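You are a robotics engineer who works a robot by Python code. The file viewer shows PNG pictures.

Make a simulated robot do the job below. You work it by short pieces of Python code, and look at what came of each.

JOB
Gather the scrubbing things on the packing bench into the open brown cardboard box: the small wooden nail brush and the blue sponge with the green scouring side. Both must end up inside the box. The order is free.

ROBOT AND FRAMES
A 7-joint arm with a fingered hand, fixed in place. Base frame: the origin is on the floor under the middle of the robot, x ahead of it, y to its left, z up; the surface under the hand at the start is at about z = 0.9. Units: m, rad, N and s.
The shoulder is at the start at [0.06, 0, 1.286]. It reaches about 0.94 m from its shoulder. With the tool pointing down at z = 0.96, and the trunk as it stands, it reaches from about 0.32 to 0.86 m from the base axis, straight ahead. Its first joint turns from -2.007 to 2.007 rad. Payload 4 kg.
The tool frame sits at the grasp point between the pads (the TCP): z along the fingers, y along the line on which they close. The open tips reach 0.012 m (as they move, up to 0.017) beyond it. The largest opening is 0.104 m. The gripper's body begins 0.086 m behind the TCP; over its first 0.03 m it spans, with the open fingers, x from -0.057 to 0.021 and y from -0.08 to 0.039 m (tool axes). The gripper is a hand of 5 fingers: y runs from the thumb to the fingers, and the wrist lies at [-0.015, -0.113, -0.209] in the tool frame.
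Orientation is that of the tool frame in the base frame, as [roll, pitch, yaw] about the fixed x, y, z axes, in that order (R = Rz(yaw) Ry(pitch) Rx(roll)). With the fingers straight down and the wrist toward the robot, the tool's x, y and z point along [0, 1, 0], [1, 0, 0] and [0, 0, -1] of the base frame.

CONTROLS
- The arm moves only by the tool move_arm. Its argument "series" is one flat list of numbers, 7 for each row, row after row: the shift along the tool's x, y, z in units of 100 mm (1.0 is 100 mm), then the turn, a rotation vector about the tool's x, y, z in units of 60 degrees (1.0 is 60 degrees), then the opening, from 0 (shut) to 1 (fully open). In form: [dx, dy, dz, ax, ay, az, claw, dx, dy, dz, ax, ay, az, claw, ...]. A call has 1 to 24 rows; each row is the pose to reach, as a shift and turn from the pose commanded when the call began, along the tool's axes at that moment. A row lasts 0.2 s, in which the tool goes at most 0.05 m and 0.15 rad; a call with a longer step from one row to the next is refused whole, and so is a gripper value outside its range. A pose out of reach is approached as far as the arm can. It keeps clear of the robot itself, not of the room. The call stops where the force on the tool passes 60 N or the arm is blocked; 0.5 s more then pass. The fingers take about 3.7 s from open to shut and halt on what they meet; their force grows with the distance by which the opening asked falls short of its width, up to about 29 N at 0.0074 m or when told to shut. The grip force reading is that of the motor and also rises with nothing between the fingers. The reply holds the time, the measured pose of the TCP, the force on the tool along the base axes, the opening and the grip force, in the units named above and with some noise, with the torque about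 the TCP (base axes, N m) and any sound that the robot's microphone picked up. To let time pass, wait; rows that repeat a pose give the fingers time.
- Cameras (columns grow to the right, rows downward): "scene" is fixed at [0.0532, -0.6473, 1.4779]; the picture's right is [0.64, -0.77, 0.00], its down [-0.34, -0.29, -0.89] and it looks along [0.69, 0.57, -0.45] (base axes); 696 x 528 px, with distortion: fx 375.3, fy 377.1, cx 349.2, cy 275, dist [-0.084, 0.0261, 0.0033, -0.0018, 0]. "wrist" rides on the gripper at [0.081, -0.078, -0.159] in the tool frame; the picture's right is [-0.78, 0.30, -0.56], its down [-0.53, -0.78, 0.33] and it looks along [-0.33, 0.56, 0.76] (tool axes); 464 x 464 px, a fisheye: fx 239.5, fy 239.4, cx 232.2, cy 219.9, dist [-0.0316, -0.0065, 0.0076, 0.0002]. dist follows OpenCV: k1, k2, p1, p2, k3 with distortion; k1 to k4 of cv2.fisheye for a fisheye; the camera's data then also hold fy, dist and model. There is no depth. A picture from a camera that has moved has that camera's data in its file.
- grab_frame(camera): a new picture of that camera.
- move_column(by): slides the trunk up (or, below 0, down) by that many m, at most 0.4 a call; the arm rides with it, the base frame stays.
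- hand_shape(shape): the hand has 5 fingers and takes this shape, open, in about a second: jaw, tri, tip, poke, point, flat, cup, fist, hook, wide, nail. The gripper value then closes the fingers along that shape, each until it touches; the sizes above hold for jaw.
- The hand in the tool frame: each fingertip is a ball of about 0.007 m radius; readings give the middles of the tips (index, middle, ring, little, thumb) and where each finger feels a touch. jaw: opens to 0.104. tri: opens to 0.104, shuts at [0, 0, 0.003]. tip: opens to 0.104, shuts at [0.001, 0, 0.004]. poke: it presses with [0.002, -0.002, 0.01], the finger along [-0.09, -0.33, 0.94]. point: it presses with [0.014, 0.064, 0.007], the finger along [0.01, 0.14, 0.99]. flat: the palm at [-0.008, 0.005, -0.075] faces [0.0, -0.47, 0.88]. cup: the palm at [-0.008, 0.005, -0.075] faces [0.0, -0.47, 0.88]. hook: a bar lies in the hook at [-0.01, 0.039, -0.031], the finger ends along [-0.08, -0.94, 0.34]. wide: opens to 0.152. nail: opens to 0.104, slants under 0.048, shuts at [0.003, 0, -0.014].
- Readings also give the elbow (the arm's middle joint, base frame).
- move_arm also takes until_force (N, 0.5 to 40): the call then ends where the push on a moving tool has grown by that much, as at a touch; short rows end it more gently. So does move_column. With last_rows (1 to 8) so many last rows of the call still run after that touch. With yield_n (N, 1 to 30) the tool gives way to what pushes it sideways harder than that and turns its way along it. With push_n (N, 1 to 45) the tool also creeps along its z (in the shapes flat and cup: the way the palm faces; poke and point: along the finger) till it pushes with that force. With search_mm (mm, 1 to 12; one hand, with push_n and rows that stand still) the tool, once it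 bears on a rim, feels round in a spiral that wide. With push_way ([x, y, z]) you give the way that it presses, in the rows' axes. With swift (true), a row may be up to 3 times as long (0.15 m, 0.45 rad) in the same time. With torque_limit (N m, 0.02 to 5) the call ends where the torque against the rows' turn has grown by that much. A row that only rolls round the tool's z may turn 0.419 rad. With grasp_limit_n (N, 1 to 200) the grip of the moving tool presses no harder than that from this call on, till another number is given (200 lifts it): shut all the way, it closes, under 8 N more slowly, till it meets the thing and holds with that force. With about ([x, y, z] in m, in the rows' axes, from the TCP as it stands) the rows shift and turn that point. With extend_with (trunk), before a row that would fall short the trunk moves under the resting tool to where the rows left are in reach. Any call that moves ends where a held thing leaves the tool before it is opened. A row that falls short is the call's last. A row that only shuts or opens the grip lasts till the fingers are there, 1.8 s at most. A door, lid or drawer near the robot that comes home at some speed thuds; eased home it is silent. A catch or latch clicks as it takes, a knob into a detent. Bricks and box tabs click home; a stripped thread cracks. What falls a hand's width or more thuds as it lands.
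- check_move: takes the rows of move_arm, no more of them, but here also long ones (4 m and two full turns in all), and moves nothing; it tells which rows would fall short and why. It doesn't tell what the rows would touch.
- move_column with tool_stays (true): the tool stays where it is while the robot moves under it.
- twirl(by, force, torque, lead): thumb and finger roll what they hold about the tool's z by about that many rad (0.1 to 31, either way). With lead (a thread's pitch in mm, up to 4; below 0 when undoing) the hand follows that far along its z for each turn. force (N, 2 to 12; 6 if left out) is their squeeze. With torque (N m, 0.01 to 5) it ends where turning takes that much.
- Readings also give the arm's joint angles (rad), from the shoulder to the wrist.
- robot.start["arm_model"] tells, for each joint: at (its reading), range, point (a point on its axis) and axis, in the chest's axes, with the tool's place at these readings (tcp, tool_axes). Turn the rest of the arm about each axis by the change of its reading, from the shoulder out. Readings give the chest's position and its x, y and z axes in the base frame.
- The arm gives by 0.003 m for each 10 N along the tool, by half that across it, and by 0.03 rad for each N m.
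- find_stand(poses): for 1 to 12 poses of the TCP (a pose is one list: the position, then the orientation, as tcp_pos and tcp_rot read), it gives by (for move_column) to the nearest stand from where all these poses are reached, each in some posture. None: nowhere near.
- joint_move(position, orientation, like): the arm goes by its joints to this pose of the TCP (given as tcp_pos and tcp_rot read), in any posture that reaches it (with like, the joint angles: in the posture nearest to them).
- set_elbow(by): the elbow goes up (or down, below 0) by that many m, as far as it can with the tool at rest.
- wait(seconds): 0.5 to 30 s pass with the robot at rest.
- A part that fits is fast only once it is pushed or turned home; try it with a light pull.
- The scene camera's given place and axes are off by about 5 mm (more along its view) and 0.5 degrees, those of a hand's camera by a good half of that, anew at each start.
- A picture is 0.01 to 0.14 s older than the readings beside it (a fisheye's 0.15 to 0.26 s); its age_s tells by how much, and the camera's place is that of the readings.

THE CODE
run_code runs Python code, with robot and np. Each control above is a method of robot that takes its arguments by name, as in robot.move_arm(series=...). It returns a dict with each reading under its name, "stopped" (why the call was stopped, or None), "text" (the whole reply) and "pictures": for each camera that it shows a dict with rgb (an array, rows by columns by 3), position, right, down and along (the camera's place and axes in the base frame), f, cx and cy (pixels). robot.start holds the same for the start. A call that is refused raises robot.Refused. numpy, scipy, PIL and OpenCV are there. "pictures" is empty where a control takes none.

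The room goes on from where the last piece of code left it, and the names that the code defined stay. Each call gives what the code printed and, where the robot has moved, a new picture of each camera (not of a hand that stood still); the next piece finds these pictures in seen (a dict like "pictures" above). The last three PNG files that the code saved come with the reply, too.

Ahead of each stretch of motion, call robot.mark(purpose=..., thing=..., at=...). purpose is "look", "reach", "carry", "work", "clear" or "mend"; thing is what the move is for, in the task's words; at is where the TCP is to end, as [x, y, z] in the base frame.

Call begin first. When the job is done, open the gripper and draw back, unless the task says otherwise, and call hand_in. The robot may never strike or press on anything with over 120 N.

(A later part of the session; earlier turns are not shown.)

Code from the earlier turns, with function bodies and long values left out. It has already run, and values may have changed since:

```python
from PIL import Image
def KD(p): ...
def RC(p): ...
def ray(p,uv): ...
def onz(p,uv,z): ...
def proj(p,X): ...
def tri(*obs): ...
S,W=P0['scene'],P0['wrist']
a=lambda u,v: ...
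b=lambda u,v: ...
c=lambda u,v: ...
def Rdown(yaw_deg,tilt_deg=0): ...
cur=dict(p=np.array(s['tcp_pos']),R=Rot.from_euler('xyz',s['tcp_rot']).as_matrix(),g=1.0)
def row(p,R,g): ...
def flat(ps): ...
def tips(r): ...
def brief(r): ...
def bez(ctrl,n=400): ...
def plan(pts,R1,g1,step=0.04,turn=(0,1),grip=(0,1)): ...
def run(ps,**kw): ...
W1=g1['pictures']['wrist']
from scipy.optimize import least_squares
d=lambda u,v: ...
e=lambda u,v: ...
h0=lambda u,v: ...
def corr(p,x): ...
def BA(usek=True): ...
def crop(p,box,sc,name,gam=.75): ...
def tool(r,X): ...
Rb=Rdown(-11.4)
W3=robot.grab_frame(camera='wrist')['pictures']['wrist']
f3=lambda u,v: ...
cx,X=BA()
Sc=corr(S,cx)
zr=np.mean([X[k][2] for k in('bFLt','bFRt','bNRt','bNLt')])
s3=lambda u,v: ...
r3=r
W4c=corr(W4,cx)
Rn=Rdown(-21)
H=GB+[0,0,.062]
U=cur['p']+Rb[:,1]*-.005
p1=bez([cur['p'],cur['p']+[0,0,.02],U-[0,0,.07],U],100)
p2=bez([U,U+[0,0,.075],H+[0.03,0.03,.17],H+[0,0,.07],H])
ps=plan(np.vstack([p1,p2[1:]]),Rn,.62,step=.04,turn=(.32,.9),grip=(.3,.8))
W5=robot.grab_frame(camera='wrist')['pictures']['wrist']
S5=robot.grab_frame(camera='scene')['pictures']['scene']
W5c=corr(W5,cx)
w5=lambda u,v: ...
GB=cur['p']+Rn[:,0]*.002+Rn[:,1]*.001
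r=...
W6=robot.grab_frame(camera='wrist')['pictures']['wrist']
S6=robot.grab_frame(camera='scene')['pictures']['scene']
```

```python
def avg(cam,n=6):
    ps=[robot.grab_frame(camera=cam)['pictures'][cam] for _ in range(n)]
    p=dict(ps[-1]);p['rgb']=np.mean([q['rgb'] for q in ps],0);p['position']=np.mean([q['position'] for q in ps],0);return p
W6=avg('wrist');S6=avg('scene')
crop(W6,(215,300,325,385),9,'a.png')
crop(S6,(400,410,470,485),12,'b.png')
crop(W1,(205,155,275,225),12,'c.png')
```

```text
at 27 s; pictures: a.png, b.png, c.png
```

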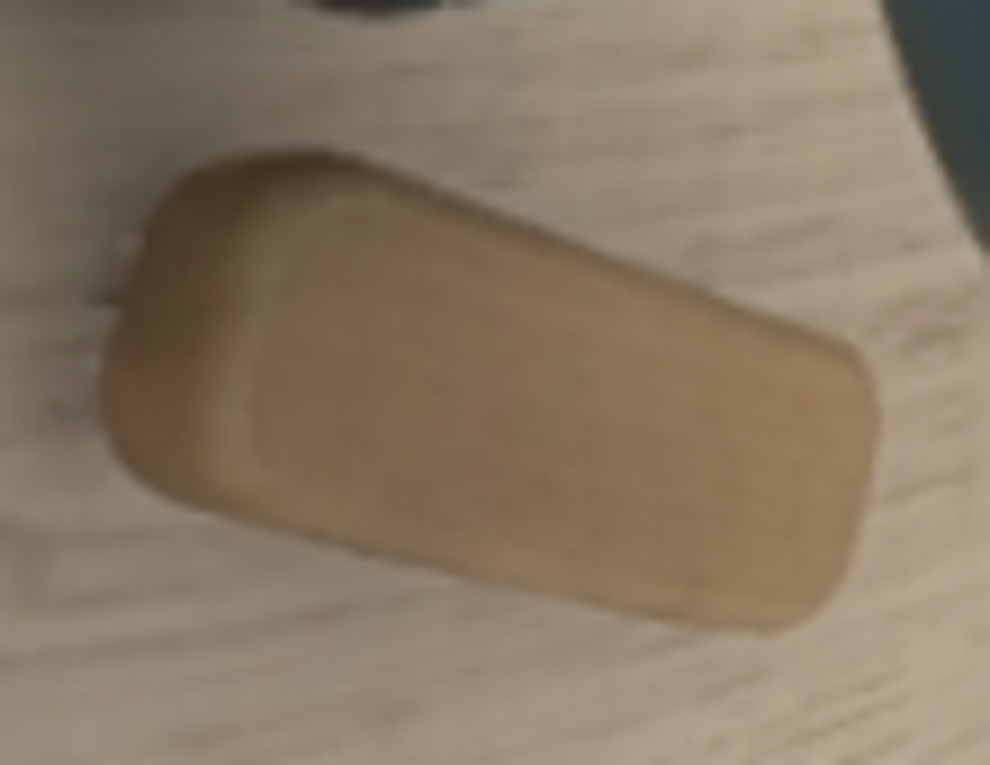

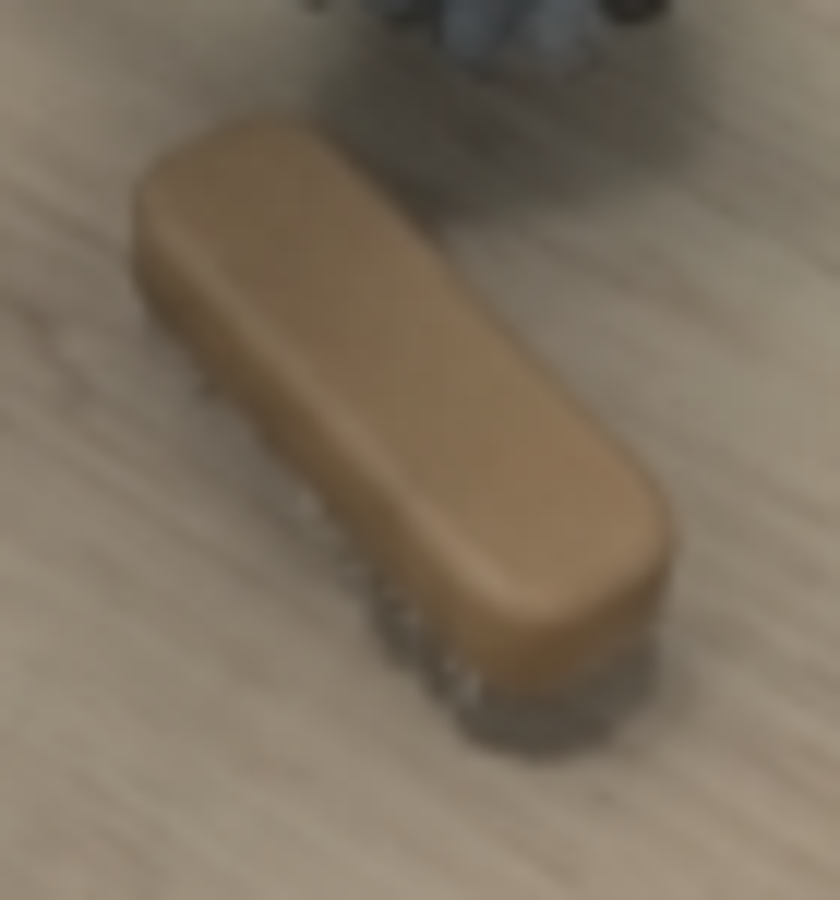

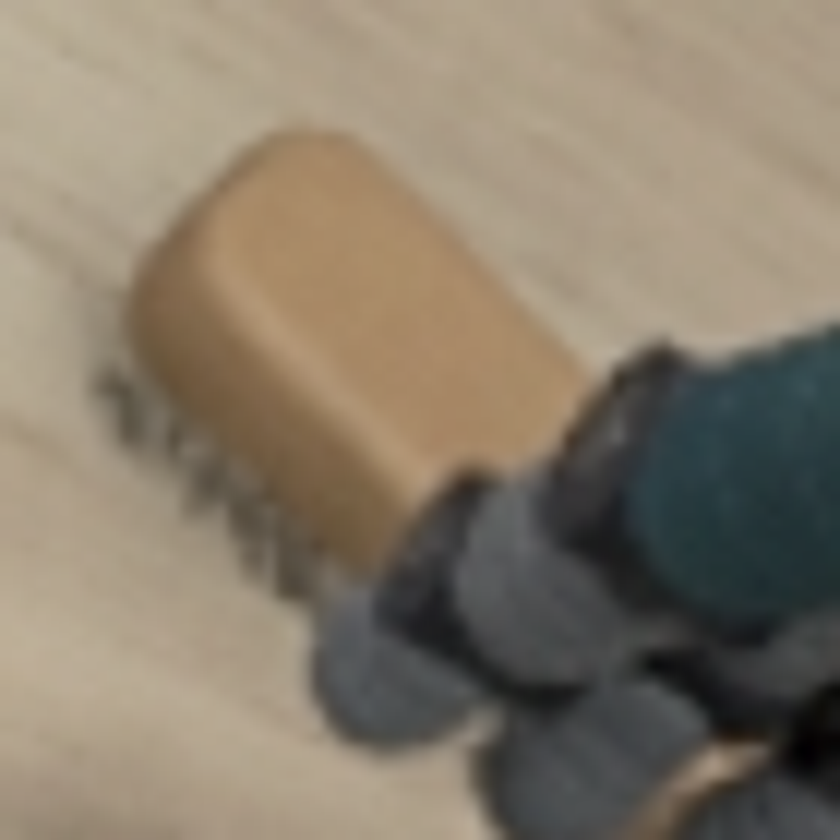

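```python
W6c=corr(W6,cx);W1c=corr(W1,cx)
silW=[(215+u/9-.5,300+v/9-.5) for u,v in [(320,150),(450,196),(600,256),(750,311),(850,347),(880,420),(862,530),(830,605),(770,633),(600,606),(400,563),(220,516),(130,472),(100,385),(135,260),(185,180),(250,153)]]
silS=[(400+u/12-.5,410+v/12-.5) for u,v in [(270,113),(335,143),(440,255),(550,372),(650,478),(678,540),(660,610),(590,668),(525,692),(470,660),(370,555),(260,425),(165,320),(133,250),(142,185),(200,138)]]
sil5=[w5(u,v) for u,v in [(255,357),(320,388),(450,465),(600,545),(648,578),(660,630),(640,695),(430,690),(320,635),(215,577),(160,530),(153,485),(185,415),(215,378)]]
sil0=[a(u,v) for u,v in [(640,119),(685,137),(770,217),(845,292),(859,330),(845,370),(790,402),(755,392),(670,305),(590,225),(571,185),(590,143)]]
sil1=[(205+u/12-.5,155+v/12-.5) for u,v in [(305,124),(370,150),(470,252),(575,365),(340,555),(250,470),(160,380),(128,310),(165,240),(240,165)]]
def sd(P,c,yaw,L,Wd,zt,zb,rc,re):
    R=Rdown(yaw); q=(P-np.r_[c,(zt+zb)/2])@R
    e=np.abs(q[:,:2])-[L/2-rc,Wd/2-rc]
    d2=np.linalg.norm(np.maximum(e,0),axis=1)+np.minimum(e.max(1),0)-rc+re
    w=np.c_[d2,np.abs(q[:,2])-(zt-zb)/2+re]
    return np.linalg.norm(np.maximum(w,0),axis=1)+np.minimum(w.max(1),0)-re
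def samples(p,uv):
    o,dd=ray(p,uv); z=np.linspace(.9,.95,600); return o+np.outer((z-o[2])/dd[2],dd)
A=[samples(W6c,u) for u in silW]+[samples(Sc,u) for u in silS]
B=[samples(W5c,u) for u in sil5]+[samples(Sc,u) for u in sil0]+[samples(W1c,u) for u in sil1]
def f(x): return np.array([sd(P,x[:2],x[2],*x[6:]).min() for P in A]+[sd(P,x[3:5],x[5],*x[6:]).min() for P in B])*1000
z=least_squares(f,[.48,-.48,-25,.561,-.434,-21,.092,.035,.932,.916,.01,.004],x_scale=[.001,.001,1]*2+[.001]*6,diff_step=1e-4)
print(z.x,np.sqrt(np.mean(z.fun**2)))
NB=z.x
```

```text
[  0.4869  -0.4799 -20.6731   0.5616  -0.4355 -20.6947   0.0935   0.0349
   0.9321   0.9177   0.0099  -0.0088] 0.5300162236799733
at 27 s; pictures: none, as the robot has not moved
```

```python
off=np.array(r['tcp_pos'])-cur['p'];print(off)
GB=np.array([NB[0],NB[1],.926])+Rn[:,0]*.006-[off[0],off[1],0]
robot.mark(purpose='mend',thing='small wooden nail brush',at=[float(v) for v in GB])
pts=bez([cur['p'],cur['p']+[0,0,.06],GB+[0,0,.075],GB+[0,0,.05],GB])
ps=plan(pts,Rn,.56,step=.016,grip=(0,.6))
print(np.array([np.r_[p[0],p[2]] for p in ps]))
r=run(ps)
W7=robot.grab_frame(camera='wrist')['pictures']['wrist']
S7=robot.grab_frame(camera='scene')['pictures']['scene']
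crop(W7,(130,180,290,350),6,'a.png')
crop(S7,(370,370,530,490),6,'b.png')
```

```text
[-0.0009  0.0005  0.0015]
[[ 0.5632 -0.43    0.9303  0.0311]
 [ 0.5614 -0.4311  0.9407  0.0933]
 [ 0.5554 -0.4347  0.955   0.1867]
 [ 0.5463 -0.4403  0.9668  0.28  ]
 [ 0.5349 -0.4473  0.9755  0.3733]
 [ 0.522  -0.4552  0.9806  0.4667]
 [ 0.5085 -0.4635  0.9805  0.56  ]
 [ 0.4971 -0.4705  0.9724  0.56  ]
 [ 0.4916 -0.4738  0.9578  0.56  ]
 [ 0.4901 -0.4747  0.942   0.56  ]
 [ 0.49   -0.4748  0.9313  0.56  ]
 [ 0.49   -0.4748  0.926   0.56  ]]
time_s: 29.8
tcp_pos: [0.4907, -0.4745, 0.9269]
tcp_rot: [3.141, -0.001, 1.203]
contact_force: [-0.7, 0.8, -0.1]
torque: [0.0, 0.03, 0.02]
grip_width: 0.0573
finger_force: 0.1
shape: jaw
fingertips: [[0.0064, 0.036, 0.0039], [-0.0119, 0.0358, 0.0037], [-0.0279, 0.0363, -0.0001], [-0.0428, 0.0396, -0.012], [0.0004, -0.0373, 0.003]]
joint angles: [1.049, 1.218, 0.159, 1.251, 1.014, 0.276, -1.599]
elbow: [0.2276, -0.2815, 1.408]
joints allow a turn about the tool's z of: [2.443, -1.222]
trunk travel left (down, up): [-0.866, 0.124]
chest position: [0.0019, -0.0014, 1.2867]
chest axes: [[1.0, 0.0, -0.0013], [0.0, 1.0, 0.0013], [0.0013, -0.0013, 1.0]]
at 30 s; pictures: scene, wrist, a.png, b.png
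```

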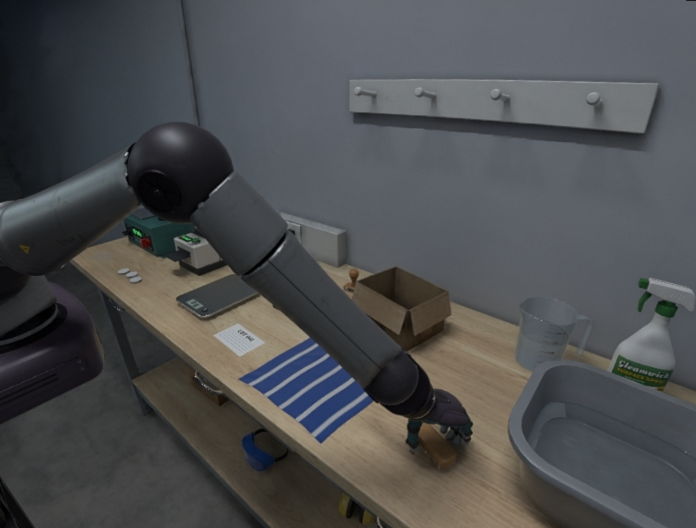

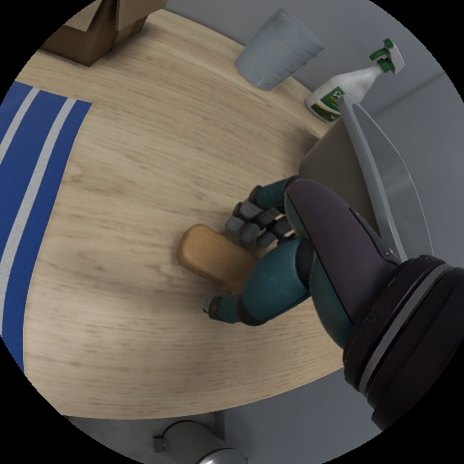

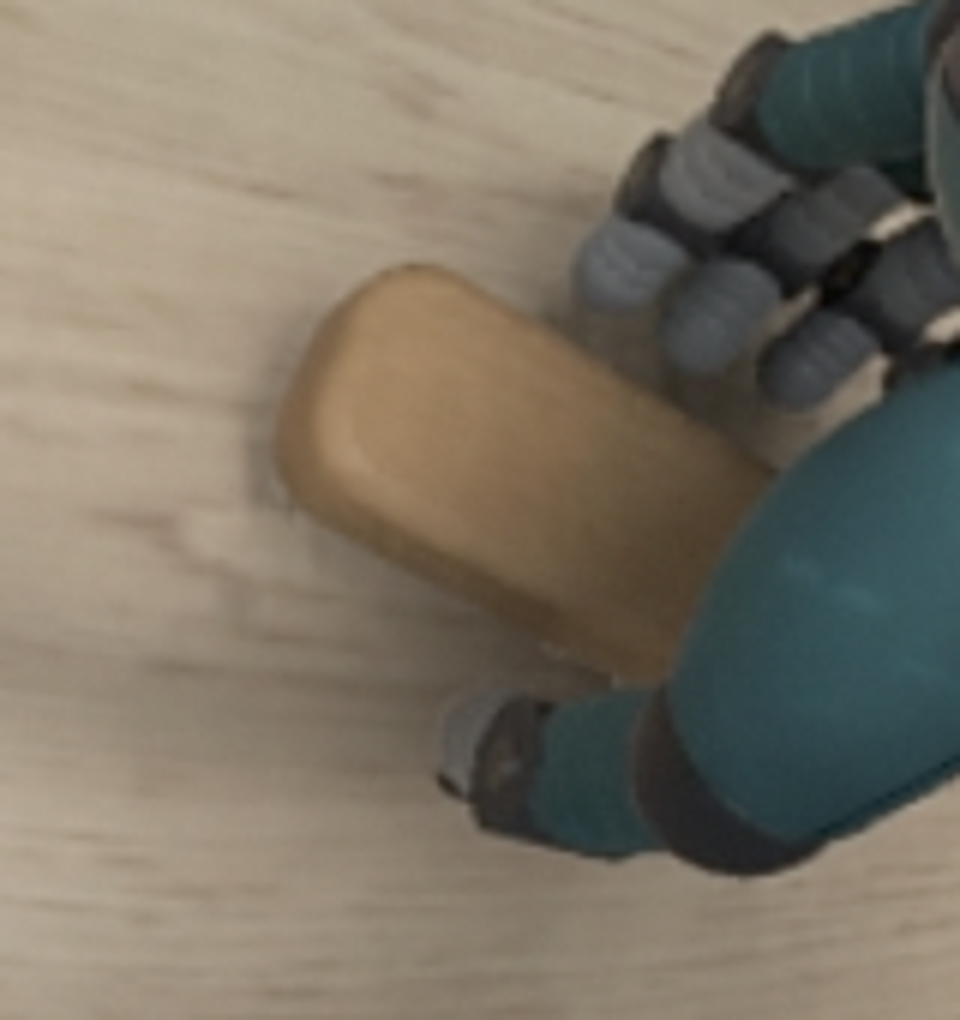

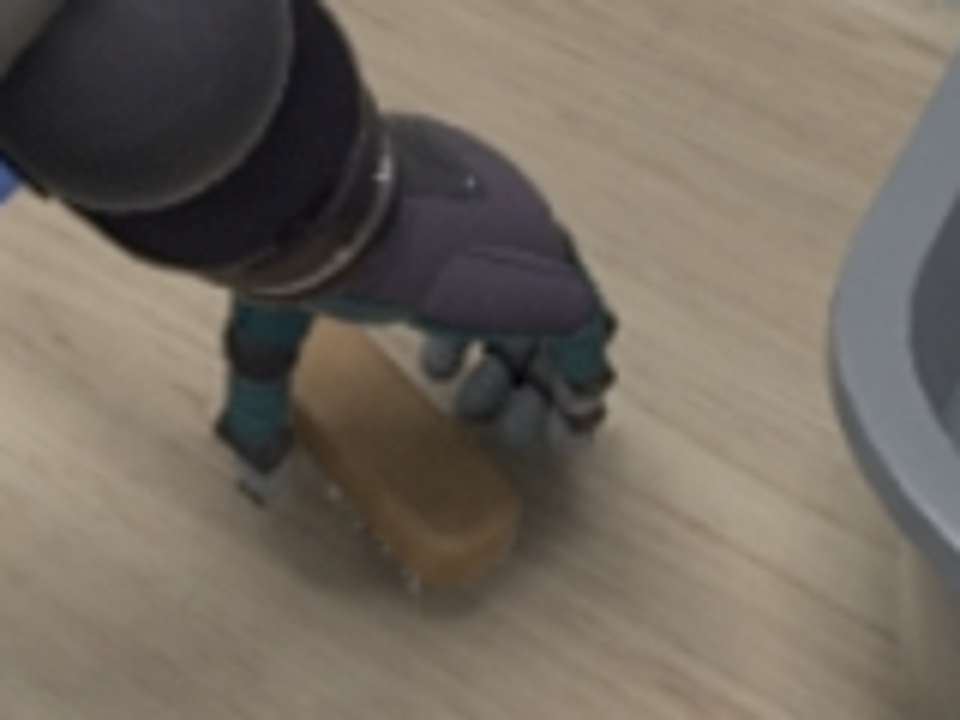

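```python
r=run([(GB,Rn,.26)],grasp_limit_n=10)
W7=robot.grab_frame(camera='wrist')['pictures']['wrist']
S7=robot.grab_frame(camera='scene')['pictures']['scene']
crop(W7,(130,180,290,350),6,'a.png')
crop(S7,(370,370,530,490),6,'b.png')
crop(S7,(330,250,470,370),7,'c.png')
w4=lambda u,v:(100+u/3-.5,120+v/3-.5)
for q in [(325,243),(515,383),(228,447),(380,535)]: print(Rb.T@(onz(W4c,w4(*q),.937)-[.7893,-.1841,.9315]))
```

```text
time_s: 31.2
tcp_pos: [0.4905, -0.4742, 0.9272]
tcp_rot: [3.14, 0.001, 1.203]
contact_force: [0.2, -0.2, 0.0]
mean force: [0.15, -0.08, 0.16]
torque: [0.03, -0.01, -0.02]
grip_width: 0.0308
finger_force: 10.2
shape: jaw
fingertips: [[0.0062, 0.0223, 0.0044], [-0.0106, 0.0207, 0.0038], [-0.0264, 0.0205, 0.0005], [-0.043, 0.0187, -0.0117], [0.0007, -0.0256, 0.003]]
touch: [[0.0069, 0.0168, 0.0044], [-0.0109, 0.0157, 0.004], [-0.0275, 0.015, 0.0001], -, [-0.0004, -0.0195, 0.0032]]
joint angles: [1.051, 1.218, 0.162, 1.255, 1.014, 0.274, -1.602]
elbow: [0.222, -0.2855, 1.4095]
joints allow a turn about the tool's z of: [2.443, -1.222]
trunk travel left (down, up): [-0.866, 0.124]
chest position: [0.0019, -0.0014, 1.2867]
chest axes: [[1.0, 0.0, -0.0013], [0.0, 1.0, 0.0013], [0.0013, -0.0013, 1.0]]
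[ 0.0391  0.0348 -0.0055]
[-0.0343  0.0319 -0.0055]
[ 0.04   -0.0291 -0.0055]
[-0.0053 -0.0309 -0.0055]
at 31 s; pictures: scene, wrist, a.png, b.png, c.png
```

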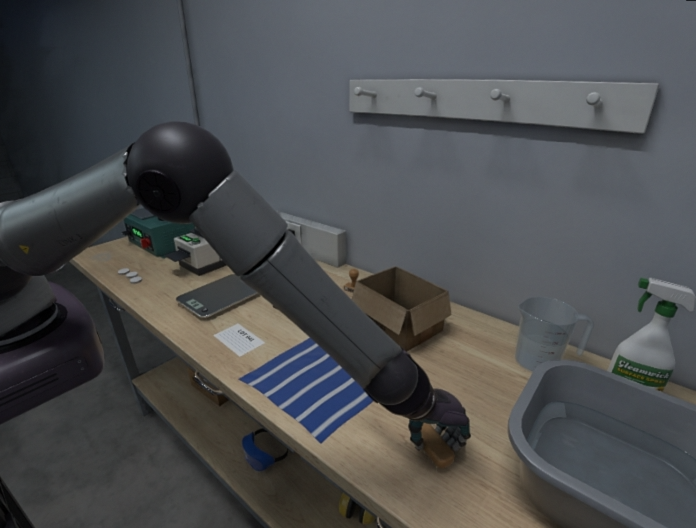

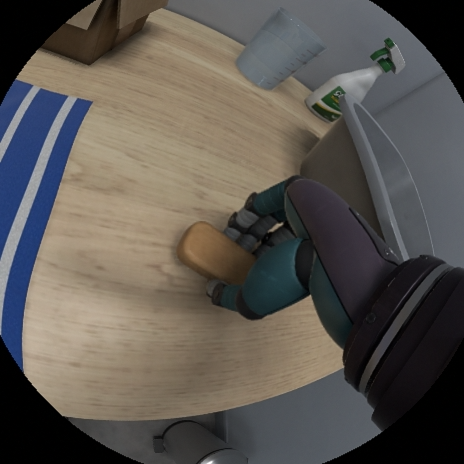

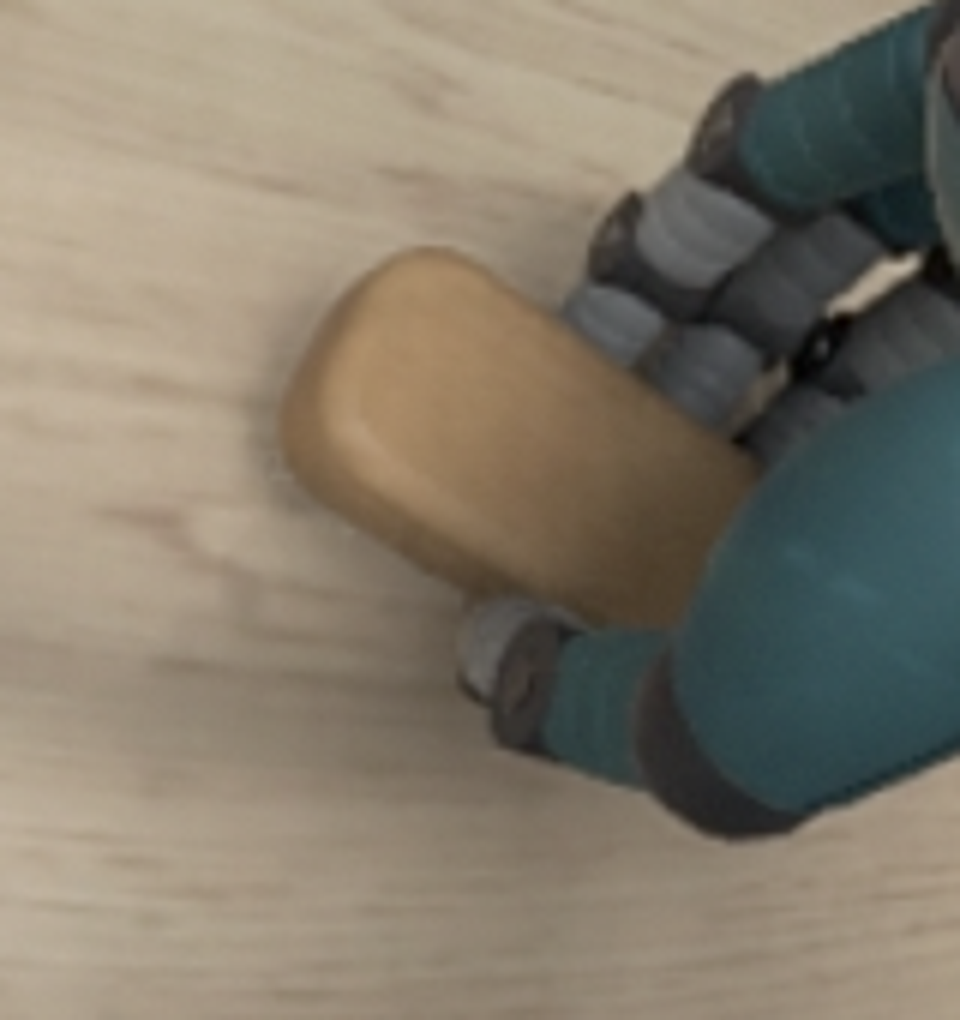

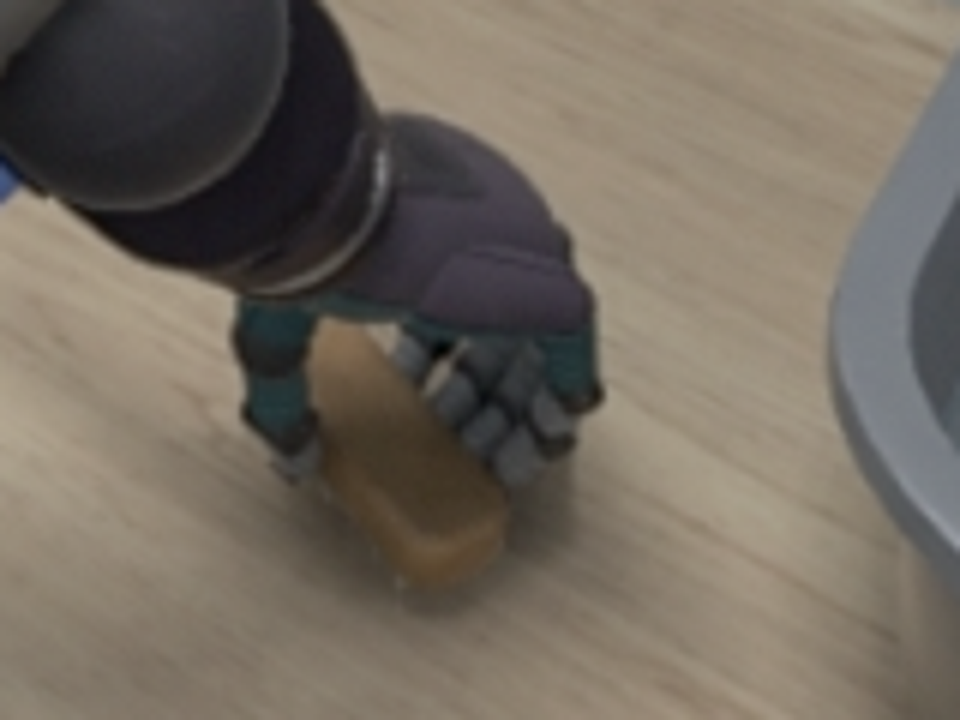

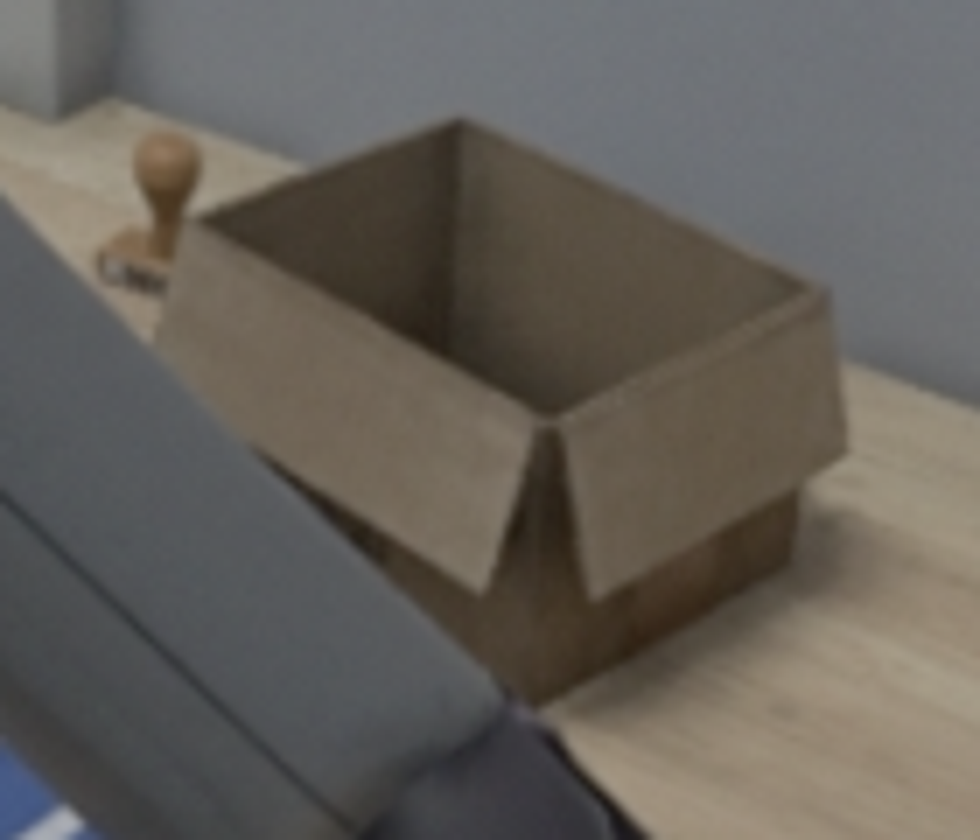

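```python
T=np.array([.790,-.190,1.06])
pts=bez([cur['p'],cur['p']+[0,0,.2],T+[-.035,-.035,.1],T])
ps=plan(pts,Rb,.26,step=.042,turn=(.15,.9))
print(np.array([p[0] for p in ps]))
robot.mark(purpose='carry',thing='small wooden nail brush',at=[.790,-.188,.965])
r=run(ps)
W8=avg('wrist',4)
S8=robot.grab_frame(camera='scene')['pictures']['scene']
crop(W8,(60,150,310,400),4,'a.png',.55)
crop(S8,(320,220,470,360),7,'b.png')
```

```text
[[ 0.4904 -0.4744  0.9395]
 [ 0.4938 -0.4712  0.9659]
 [ 0.5053 -0.4603  1.003 ]
 [ 0.5235 -0.4432  1.0346]
 [ 0.5461 -0.4218  1.0602]
 [ 0.5717 -0.3977  1.0801]
 [ 0.5989 -0.372   1.0951]
 [ 0.6272 -0.3452  1.1056]
 [ 0.6562 -0.3178  1.1121]
 [ 0.6854 -0.29    1.1144]
 [ 0.7147 -0.2623  1.1122]
 [ 0.7434 -0.235   1.1045]
 [ 0.7701 -0.2093  1.0887]
 [ 0.7848 -0.1951  1.0713]
 [ 0.79   -0.19    1.06  ]]
time_s: 35.5
tcp_pos: [0.787, -0.1904, 1.0606]
tcp_rot: [-3.142, -0.001, 1.371]
contact_force: [0.0, -0.2, -1.1]
torque: [0.01, 0.0, 0.04]
grip_width: 0.0309
finger_force: 9.9
shape: jaw
fingertips: [[0.0061, 0.0209, 0.0033], [-0.0101, 0.0205, 0.0039], [-0.0277, 0.0228, -0.0007], [-0.043, 0.0187, -0.0117], [0.0001, -0.0247, 0.0027]]
touch: [[0.0058, 0.0165, 0.0041], [-0.0105, 0.0163, 0.0041], [-0.0274, 0.0166, 0.0], -, [-0.001, -0.0188, 0.0032]]
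joint angles: [0.127, 1.197, -0.403, 0.848, 0.707, 0.546, -0.461]
elbow: [0.3832, -0.0387, 1.412]
joints allow a turn about the tool's z of: [1.222, -0.698]
trunk travel left (down, up): [-0.866, 0.124]
chest position: [0.0034, 0.0004, 1.2848]
chest axes: [[1.0, 0.0, -0.0024], [0.0, 1.0, -0.0001], [0.0024, 0.0001, 1.0]]
at 35 s; pictures: scene, wrist, a.png, b.png
```

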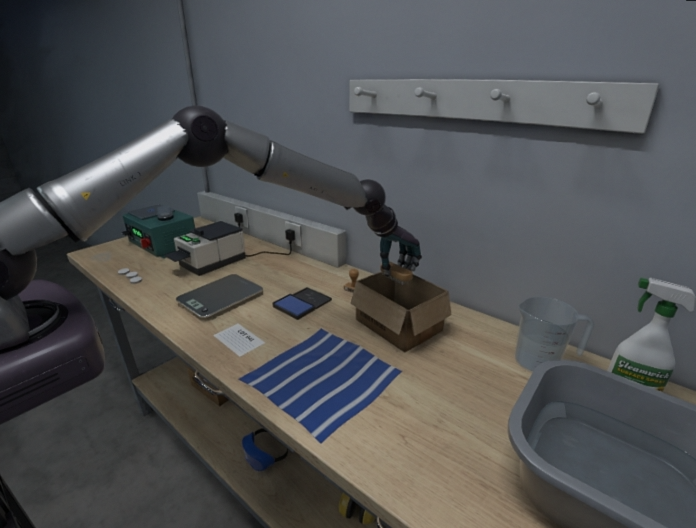

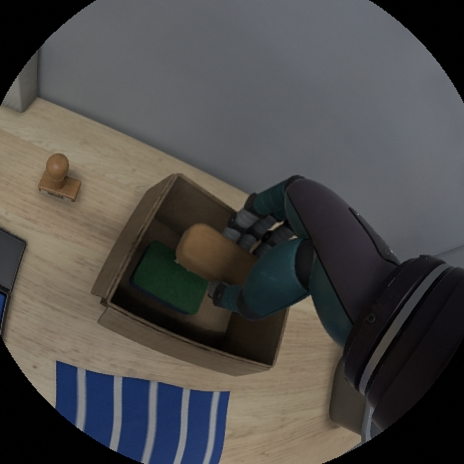

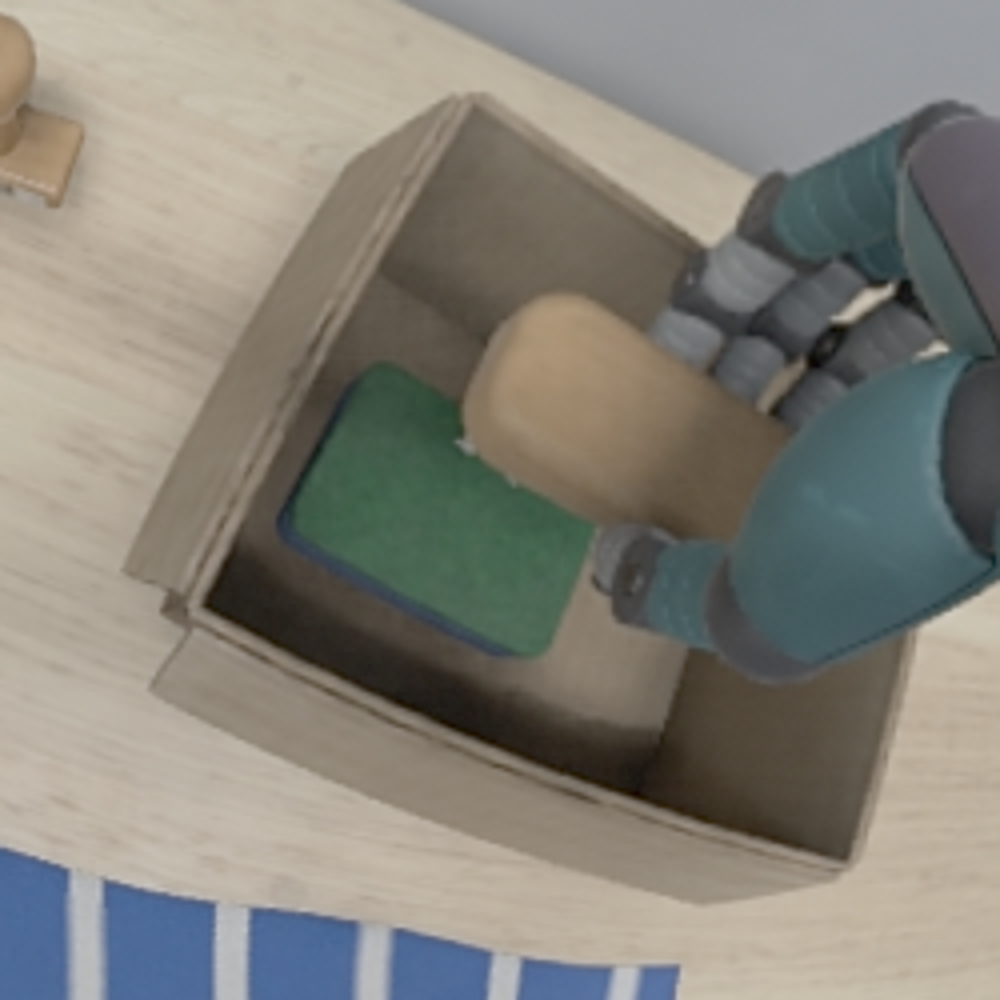

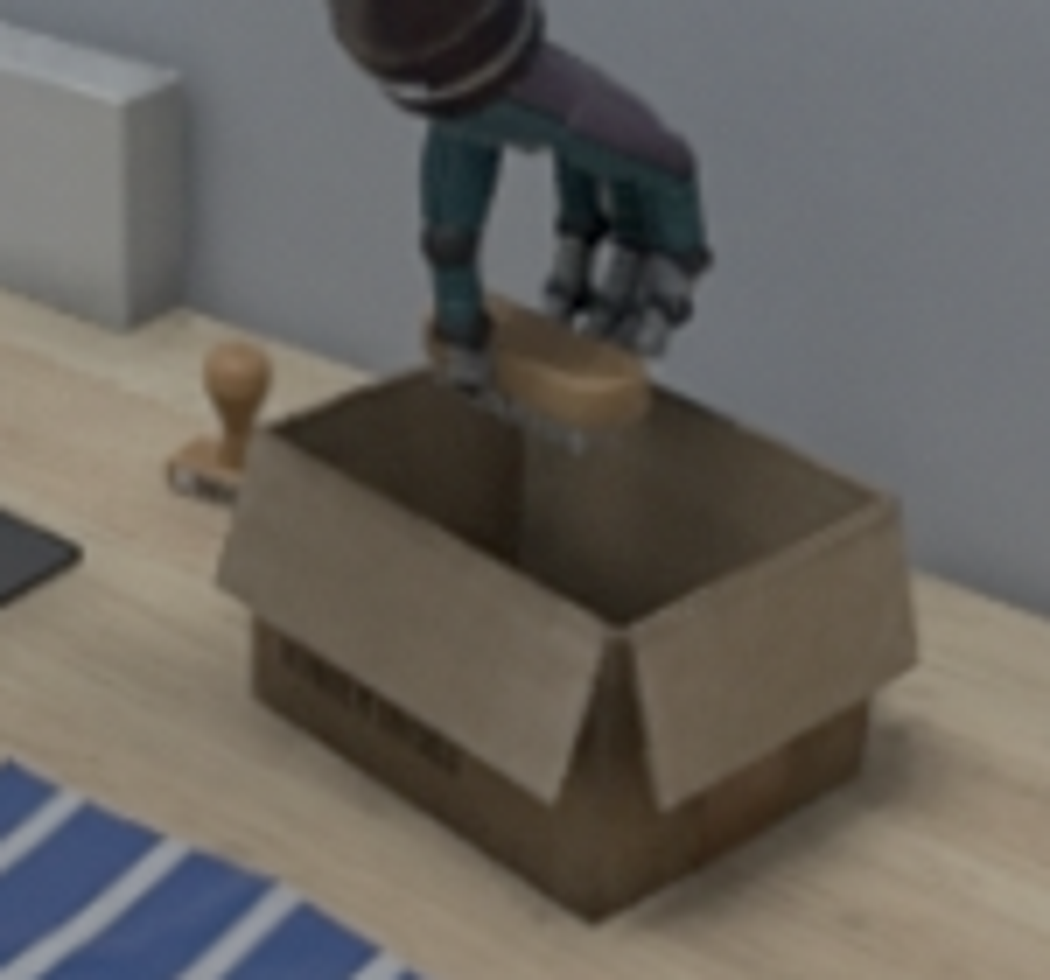

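```python
W8c=corr(W8,cx); w8=lambda u,v:(60+u/4-.5,150+v/4-.5)
for q in [(474,103),(201,604),(848,862),(690,255)]: print('rim',tool(r,onz(W8c,w8(*q),zr)))
for q in [(373,352),(286,527),(542,667),(593,525)]: print('sponge',tool(r,onz(W8c,w8(*q),.937)))
for q in [(380,268),(640,795)]: print('floor',tool(r,onz(W8c,w8(*q),.904)))
print(tool(r,W8['position']),tool(r3,W3['position']))
```

```text
rim [0.068  0.0759 0.0384]
rim [ 0.0683 -0.0665  0.0384]
rim [-0.1149 -0.0675  0.0382]
rim [-0.0052  0.0749  0.0384]
sponge [0.049  0.0359 0.1237]
sponge [ 0.0489 -0.028   0.1236]
sponge [-0.0446 -0.0313  0.1235]
sponge [-0.0441  0.0215  0.1236]
floor [0.0576 0.0788 0.1567]
floor [-0.1157 -0.0585  0.1565]
[ 0.0819 -0.0768 -0.1607] [ 0.0807 -0.0786 -0.1614]
at 35 s; pictures: none, as the robot has not moved
```

```python
D=cur['p']+Rb[:,0]*.006+Rb[:,1]*.001; D[2]=.962
robot.mark(purpose='carry',thing='small wooden nail brush',at=[float(v) for v in D])
r=run(plan(bez([cur['p'],D+[0,0,.06],D+[0,0,.010]]),Rb,.26,step=.025))
if not r['stopped'] and np.linalg.norm(r['contact_force'])<3:
    r=run([(D+[0,0,.006],Rb,.26),(D+[0,0,.003],Rb,.26),(D,Rb,.26)],until_force=2.5)
W9=avg('wrist',3)
crop(W9,(80,110,360,410),3,'a.png',.55)
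```

```text
time_s: 37.2
tcp_pos: [0.791, -0.1845, 0.9751]
tcp_rot: [-3.142, -0.001, 1.371]
contact_force: [-0.2, 0.5, 0.3]
torque: [-0.01, 0.03, 0.0]
grip_width: 0.0309
finger_force: 10.4
shape: jaw
fingertips: [[0.0055, 0.0219, 0.0038], [-0.0101, 0.0205, 0.0039], [-0.0272, 0.021, 0.0002], [-0.043, 0.0187, -0.0117], [0.0006, -0.0249, 0.0027]]
touch: [[0.0073, 0.0169, 0.0041], [-0.01, 0.0159, 0.0034], [-0.0277, 0.0155, -0.0008], -, [0.0002, -0.0197, 0.0026]]
joint angles: [0.148, 1.356, -0.344, 0.782, 0.716, 0.436, -0.478]
elbow: [0.3954, -0.0513, 1.362]
joints allow a turn about the tool's z of: [1.047, -0.698]
trunk travel left (down, up): [-0.866, 0.124]
chest position: [0.0034, 0.0004, 1.2848]
chest axes: [[1.0, 0.0, -0.0024], [0.0, 1.0, -0.0001], [0.0024, 0.0001, 1.0]]
time_s: 38.2
tcp_pos: [0.7908, -0.1822, 0.9658]
tcp_rot: [-3.142, -0.001, 1.371]
contact_force: [-0.9, 0.0, 0.3]
torque: [0.0, -0.01, -0.01]
grip_width: 0.0309
finger_force: 9.9
shape: jaw
fingertips: [[0.0057, 0.0223, 0.0038], [-0.0101, 0.0205, 0.0039], [-0.0272, 0.021, 0.0002], [-0.043, 0.0187, -0.0117], [0.0006, -0.0249, 0.0027]]
touch: [[0.0069, 0.0166, 0.0038], [-0.0098, 0.0159, 0.0042], [-0.0273, 0.0162, 0.0], -, [-0.0001, -0.0199, 0.0031]]
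joint angles: [0.152, 1.375, -0.339, 0.77, 0.716, 0.428, -0.48]
elbow: [0.3987, -0.0516, 1.3524]
joints allow a turn about the tool's z of: [1.047, -0.698]
trunk travel left (down, up): [-0.866, 0.124]
chest position: [0.0035, 0.0004, 1.2848]
chest axes: [[1.0, 0.0, -0.0025], [0.0, 1.0, 0.0], [0.0025, 0.0, 1.0]]
at 38 s; pictures: scene, wrist, a.png
```

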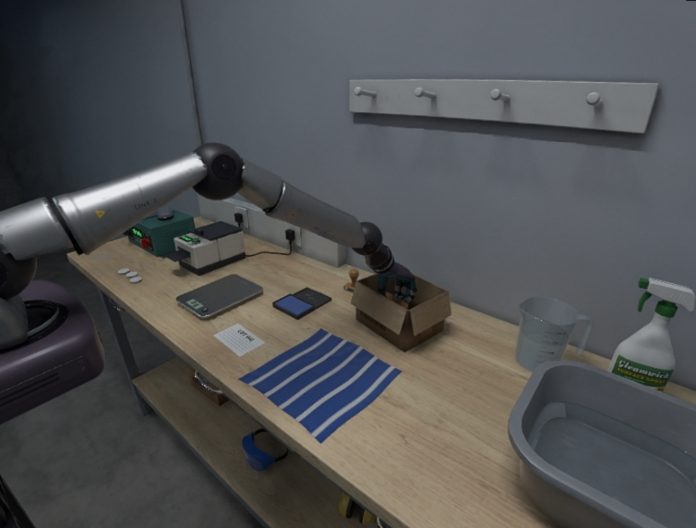

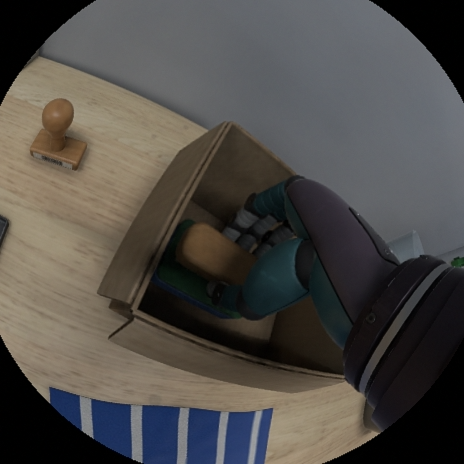

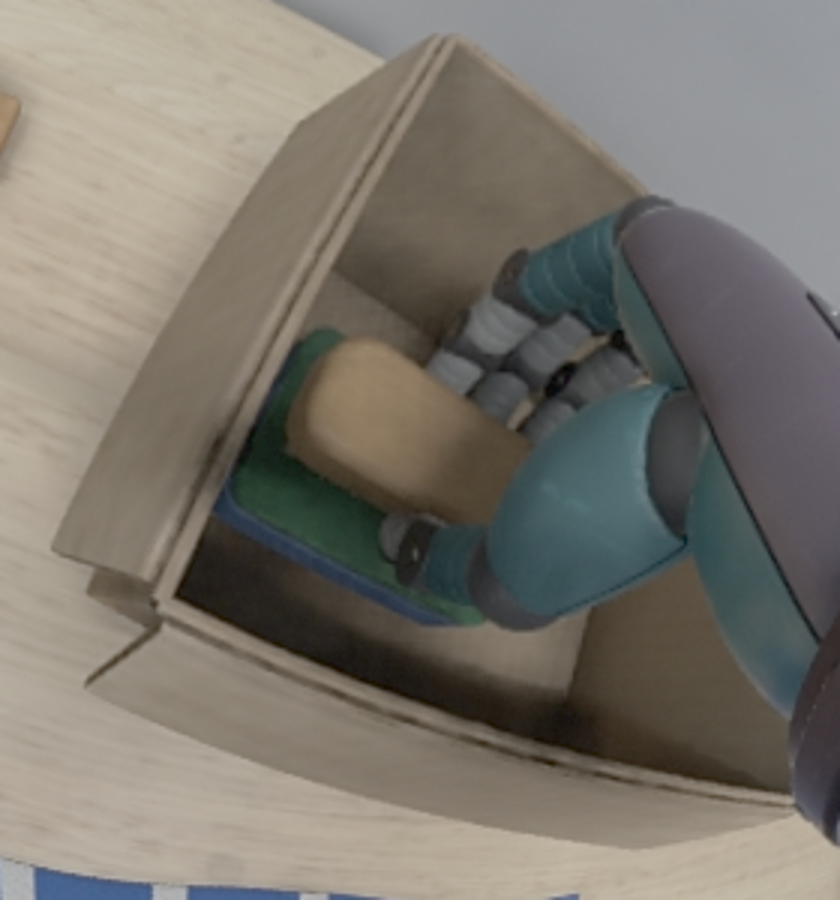

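```python
D2=D+[0,0,-.002]
E=np.array([.755,-.19,1.15])
robot.mark(purpose='clear',thing='small wooden nail brush',at=list(E))
r=run([(D2,Rb,.26),(D2,Rb,.47)])
if not r['stopped'] and r['grip_width']>.042 and r['finger_force']<1:
    r=run(plan(bez([cur['p'],cur['p']+[0,0,.07],cur['p']+[0,0,.12],cur['p']+[0,0,.16],E]),Rb,.6,step=.036,grip=(.55,1)))
W10=avg('wrist',4);S10=avg('scene',4)
crop(W10,(70,150,290,370),4,'a.png',.55)
df=np.abs(S10['rgb']-S['rgb'].astype(float)*S10['rgb'][:60,400:].mean()/S['rgb'][:60,400:].mean()).max(2)
Image.fromarray(np.clip(df*5,0,255).astype(np.uint8)).save('b.png')
```

```text
time_s: 39.4
tcp_pos: [0.7919, -0.1834, 0.9616]
tcp_rot: [-3.142, -0.001, 1.371]
contact_force: [-0.7, -0.1, -1.0]
torque: [0.03, 0.0, 0.03]
grip_width: 0.0485
finger_force: 0.1
shape: jaw
fingertips: [[0.0072, 0.0317, 0.0036], [-0.0107, 0.0314, 0.0041], [-0.0274, 0.0324, -0.0007], [-0.0428, 0.0342, -0.0121], [-0.0006, -0.0329, 0.0028]]
joint angles: [0.154, 1.382, -0.335, 0.766, 0.716, 0.424, -0.482]
elbow: [0.3997, -0.0506, 1.3521]
joints allow a turn about the tool's z of: [1.047, -0.698]
trunk travel left (down, up): [-0.866, 0.124]
chest position: [0.0034, 0.0004, 1.2848]
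chest axes: [[1.0, 0.0, -0.0024], [0.0, 1.0, -0.0001], [0.0024, 0.0001, 1.0]]
time_s: 41.5
tcp_pos: [0.7533, -0.1881, 1.1509]
tcp_rot: [3.14, -0.001, 1.371]
contact_force: [-0.3, -0.2, -0.4]
torque: [0.02, 0.0, 0.04]
grip_width: 0.0621
finger_force: 0.1
shape: jaw
fingertips: [[0.0076, 0.0364, 0.0035], [-0.0112, 0.0375, 0.0043], [-0.0274, 0.0388, 0.0006], [-0.0416, 0.0415, -0.0121], [-0.0002, -0.0388, 0.0027]]
joint angles: [0.098, 0.967, -0.426, 1.03, 0.675, 0.607, -0.483]
elbow: [0.3465, -0.0269, 1.4881]
joints allow a turn about the tool's z of: [1.396, -1.047]
trunk travel left (down, up): [-0.866, 0.124]
chest position: [0.0029, 0.0004, 1.2851]
chest axes: [[1.0, 0.0, -0.002], [0.0, 1.0, -0.0001], [0.002, 0.0001, 1.0]]
at 41 s; pictures: scene, wrist, a.png, b.png
```

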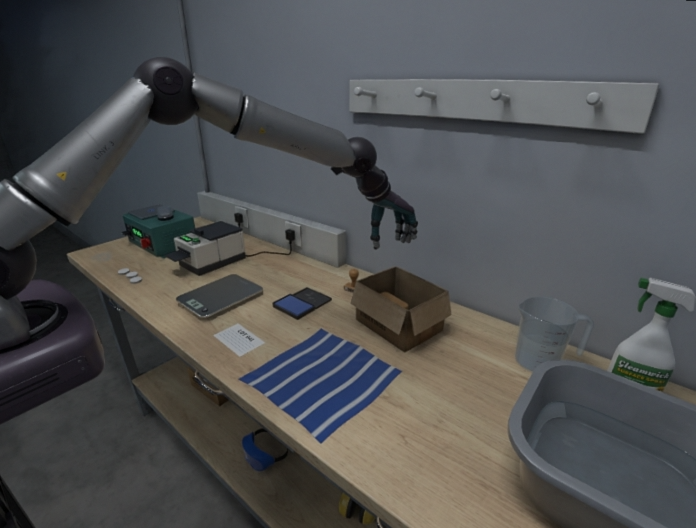

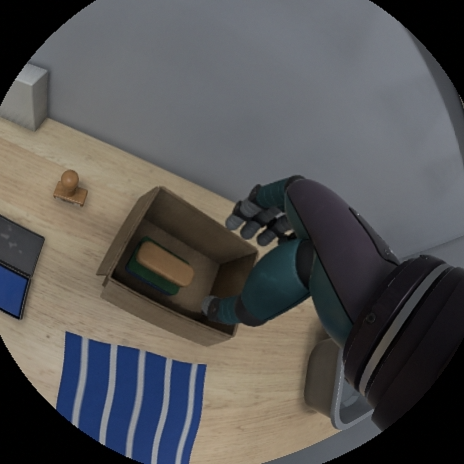

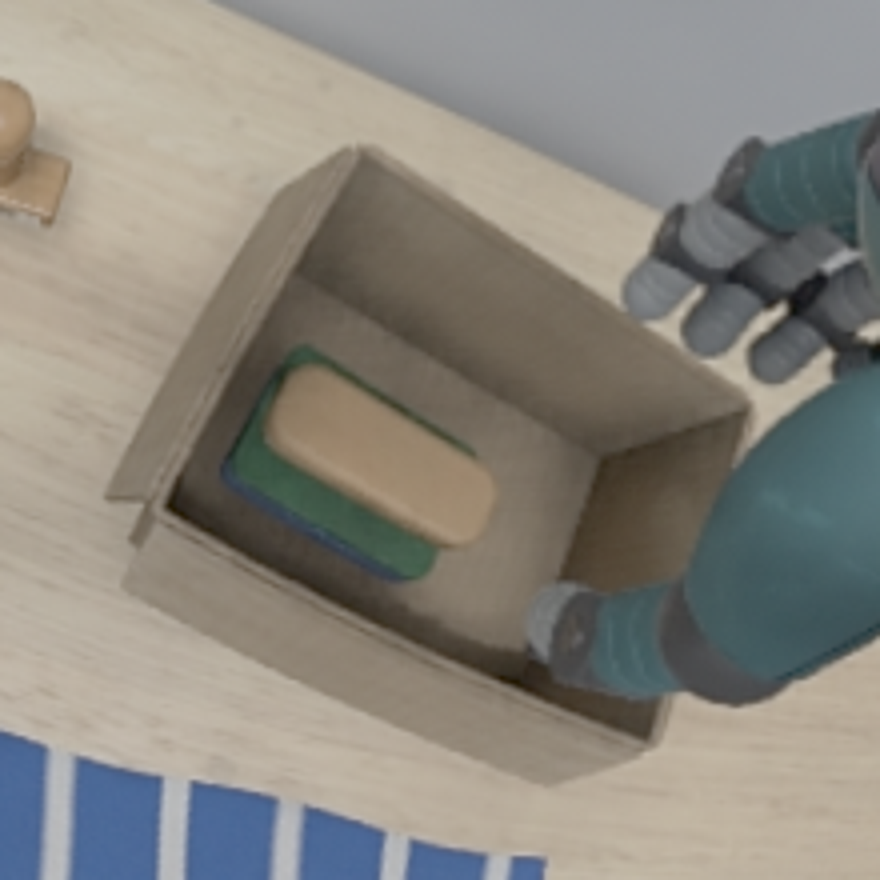

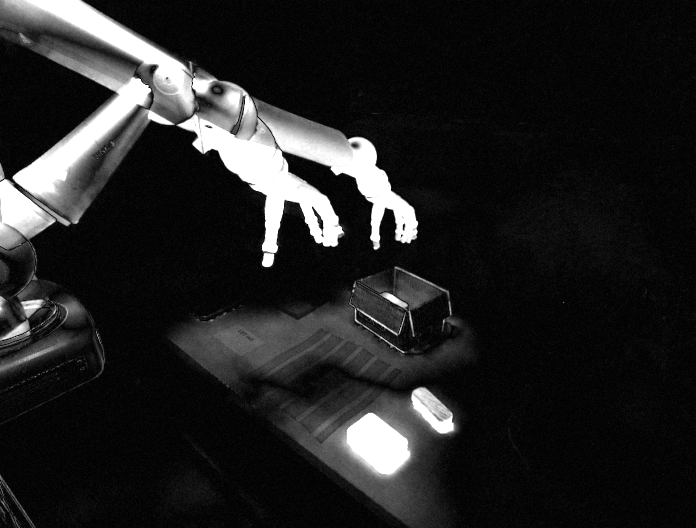

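Request:
hand_in()

```text
Handed in.
```

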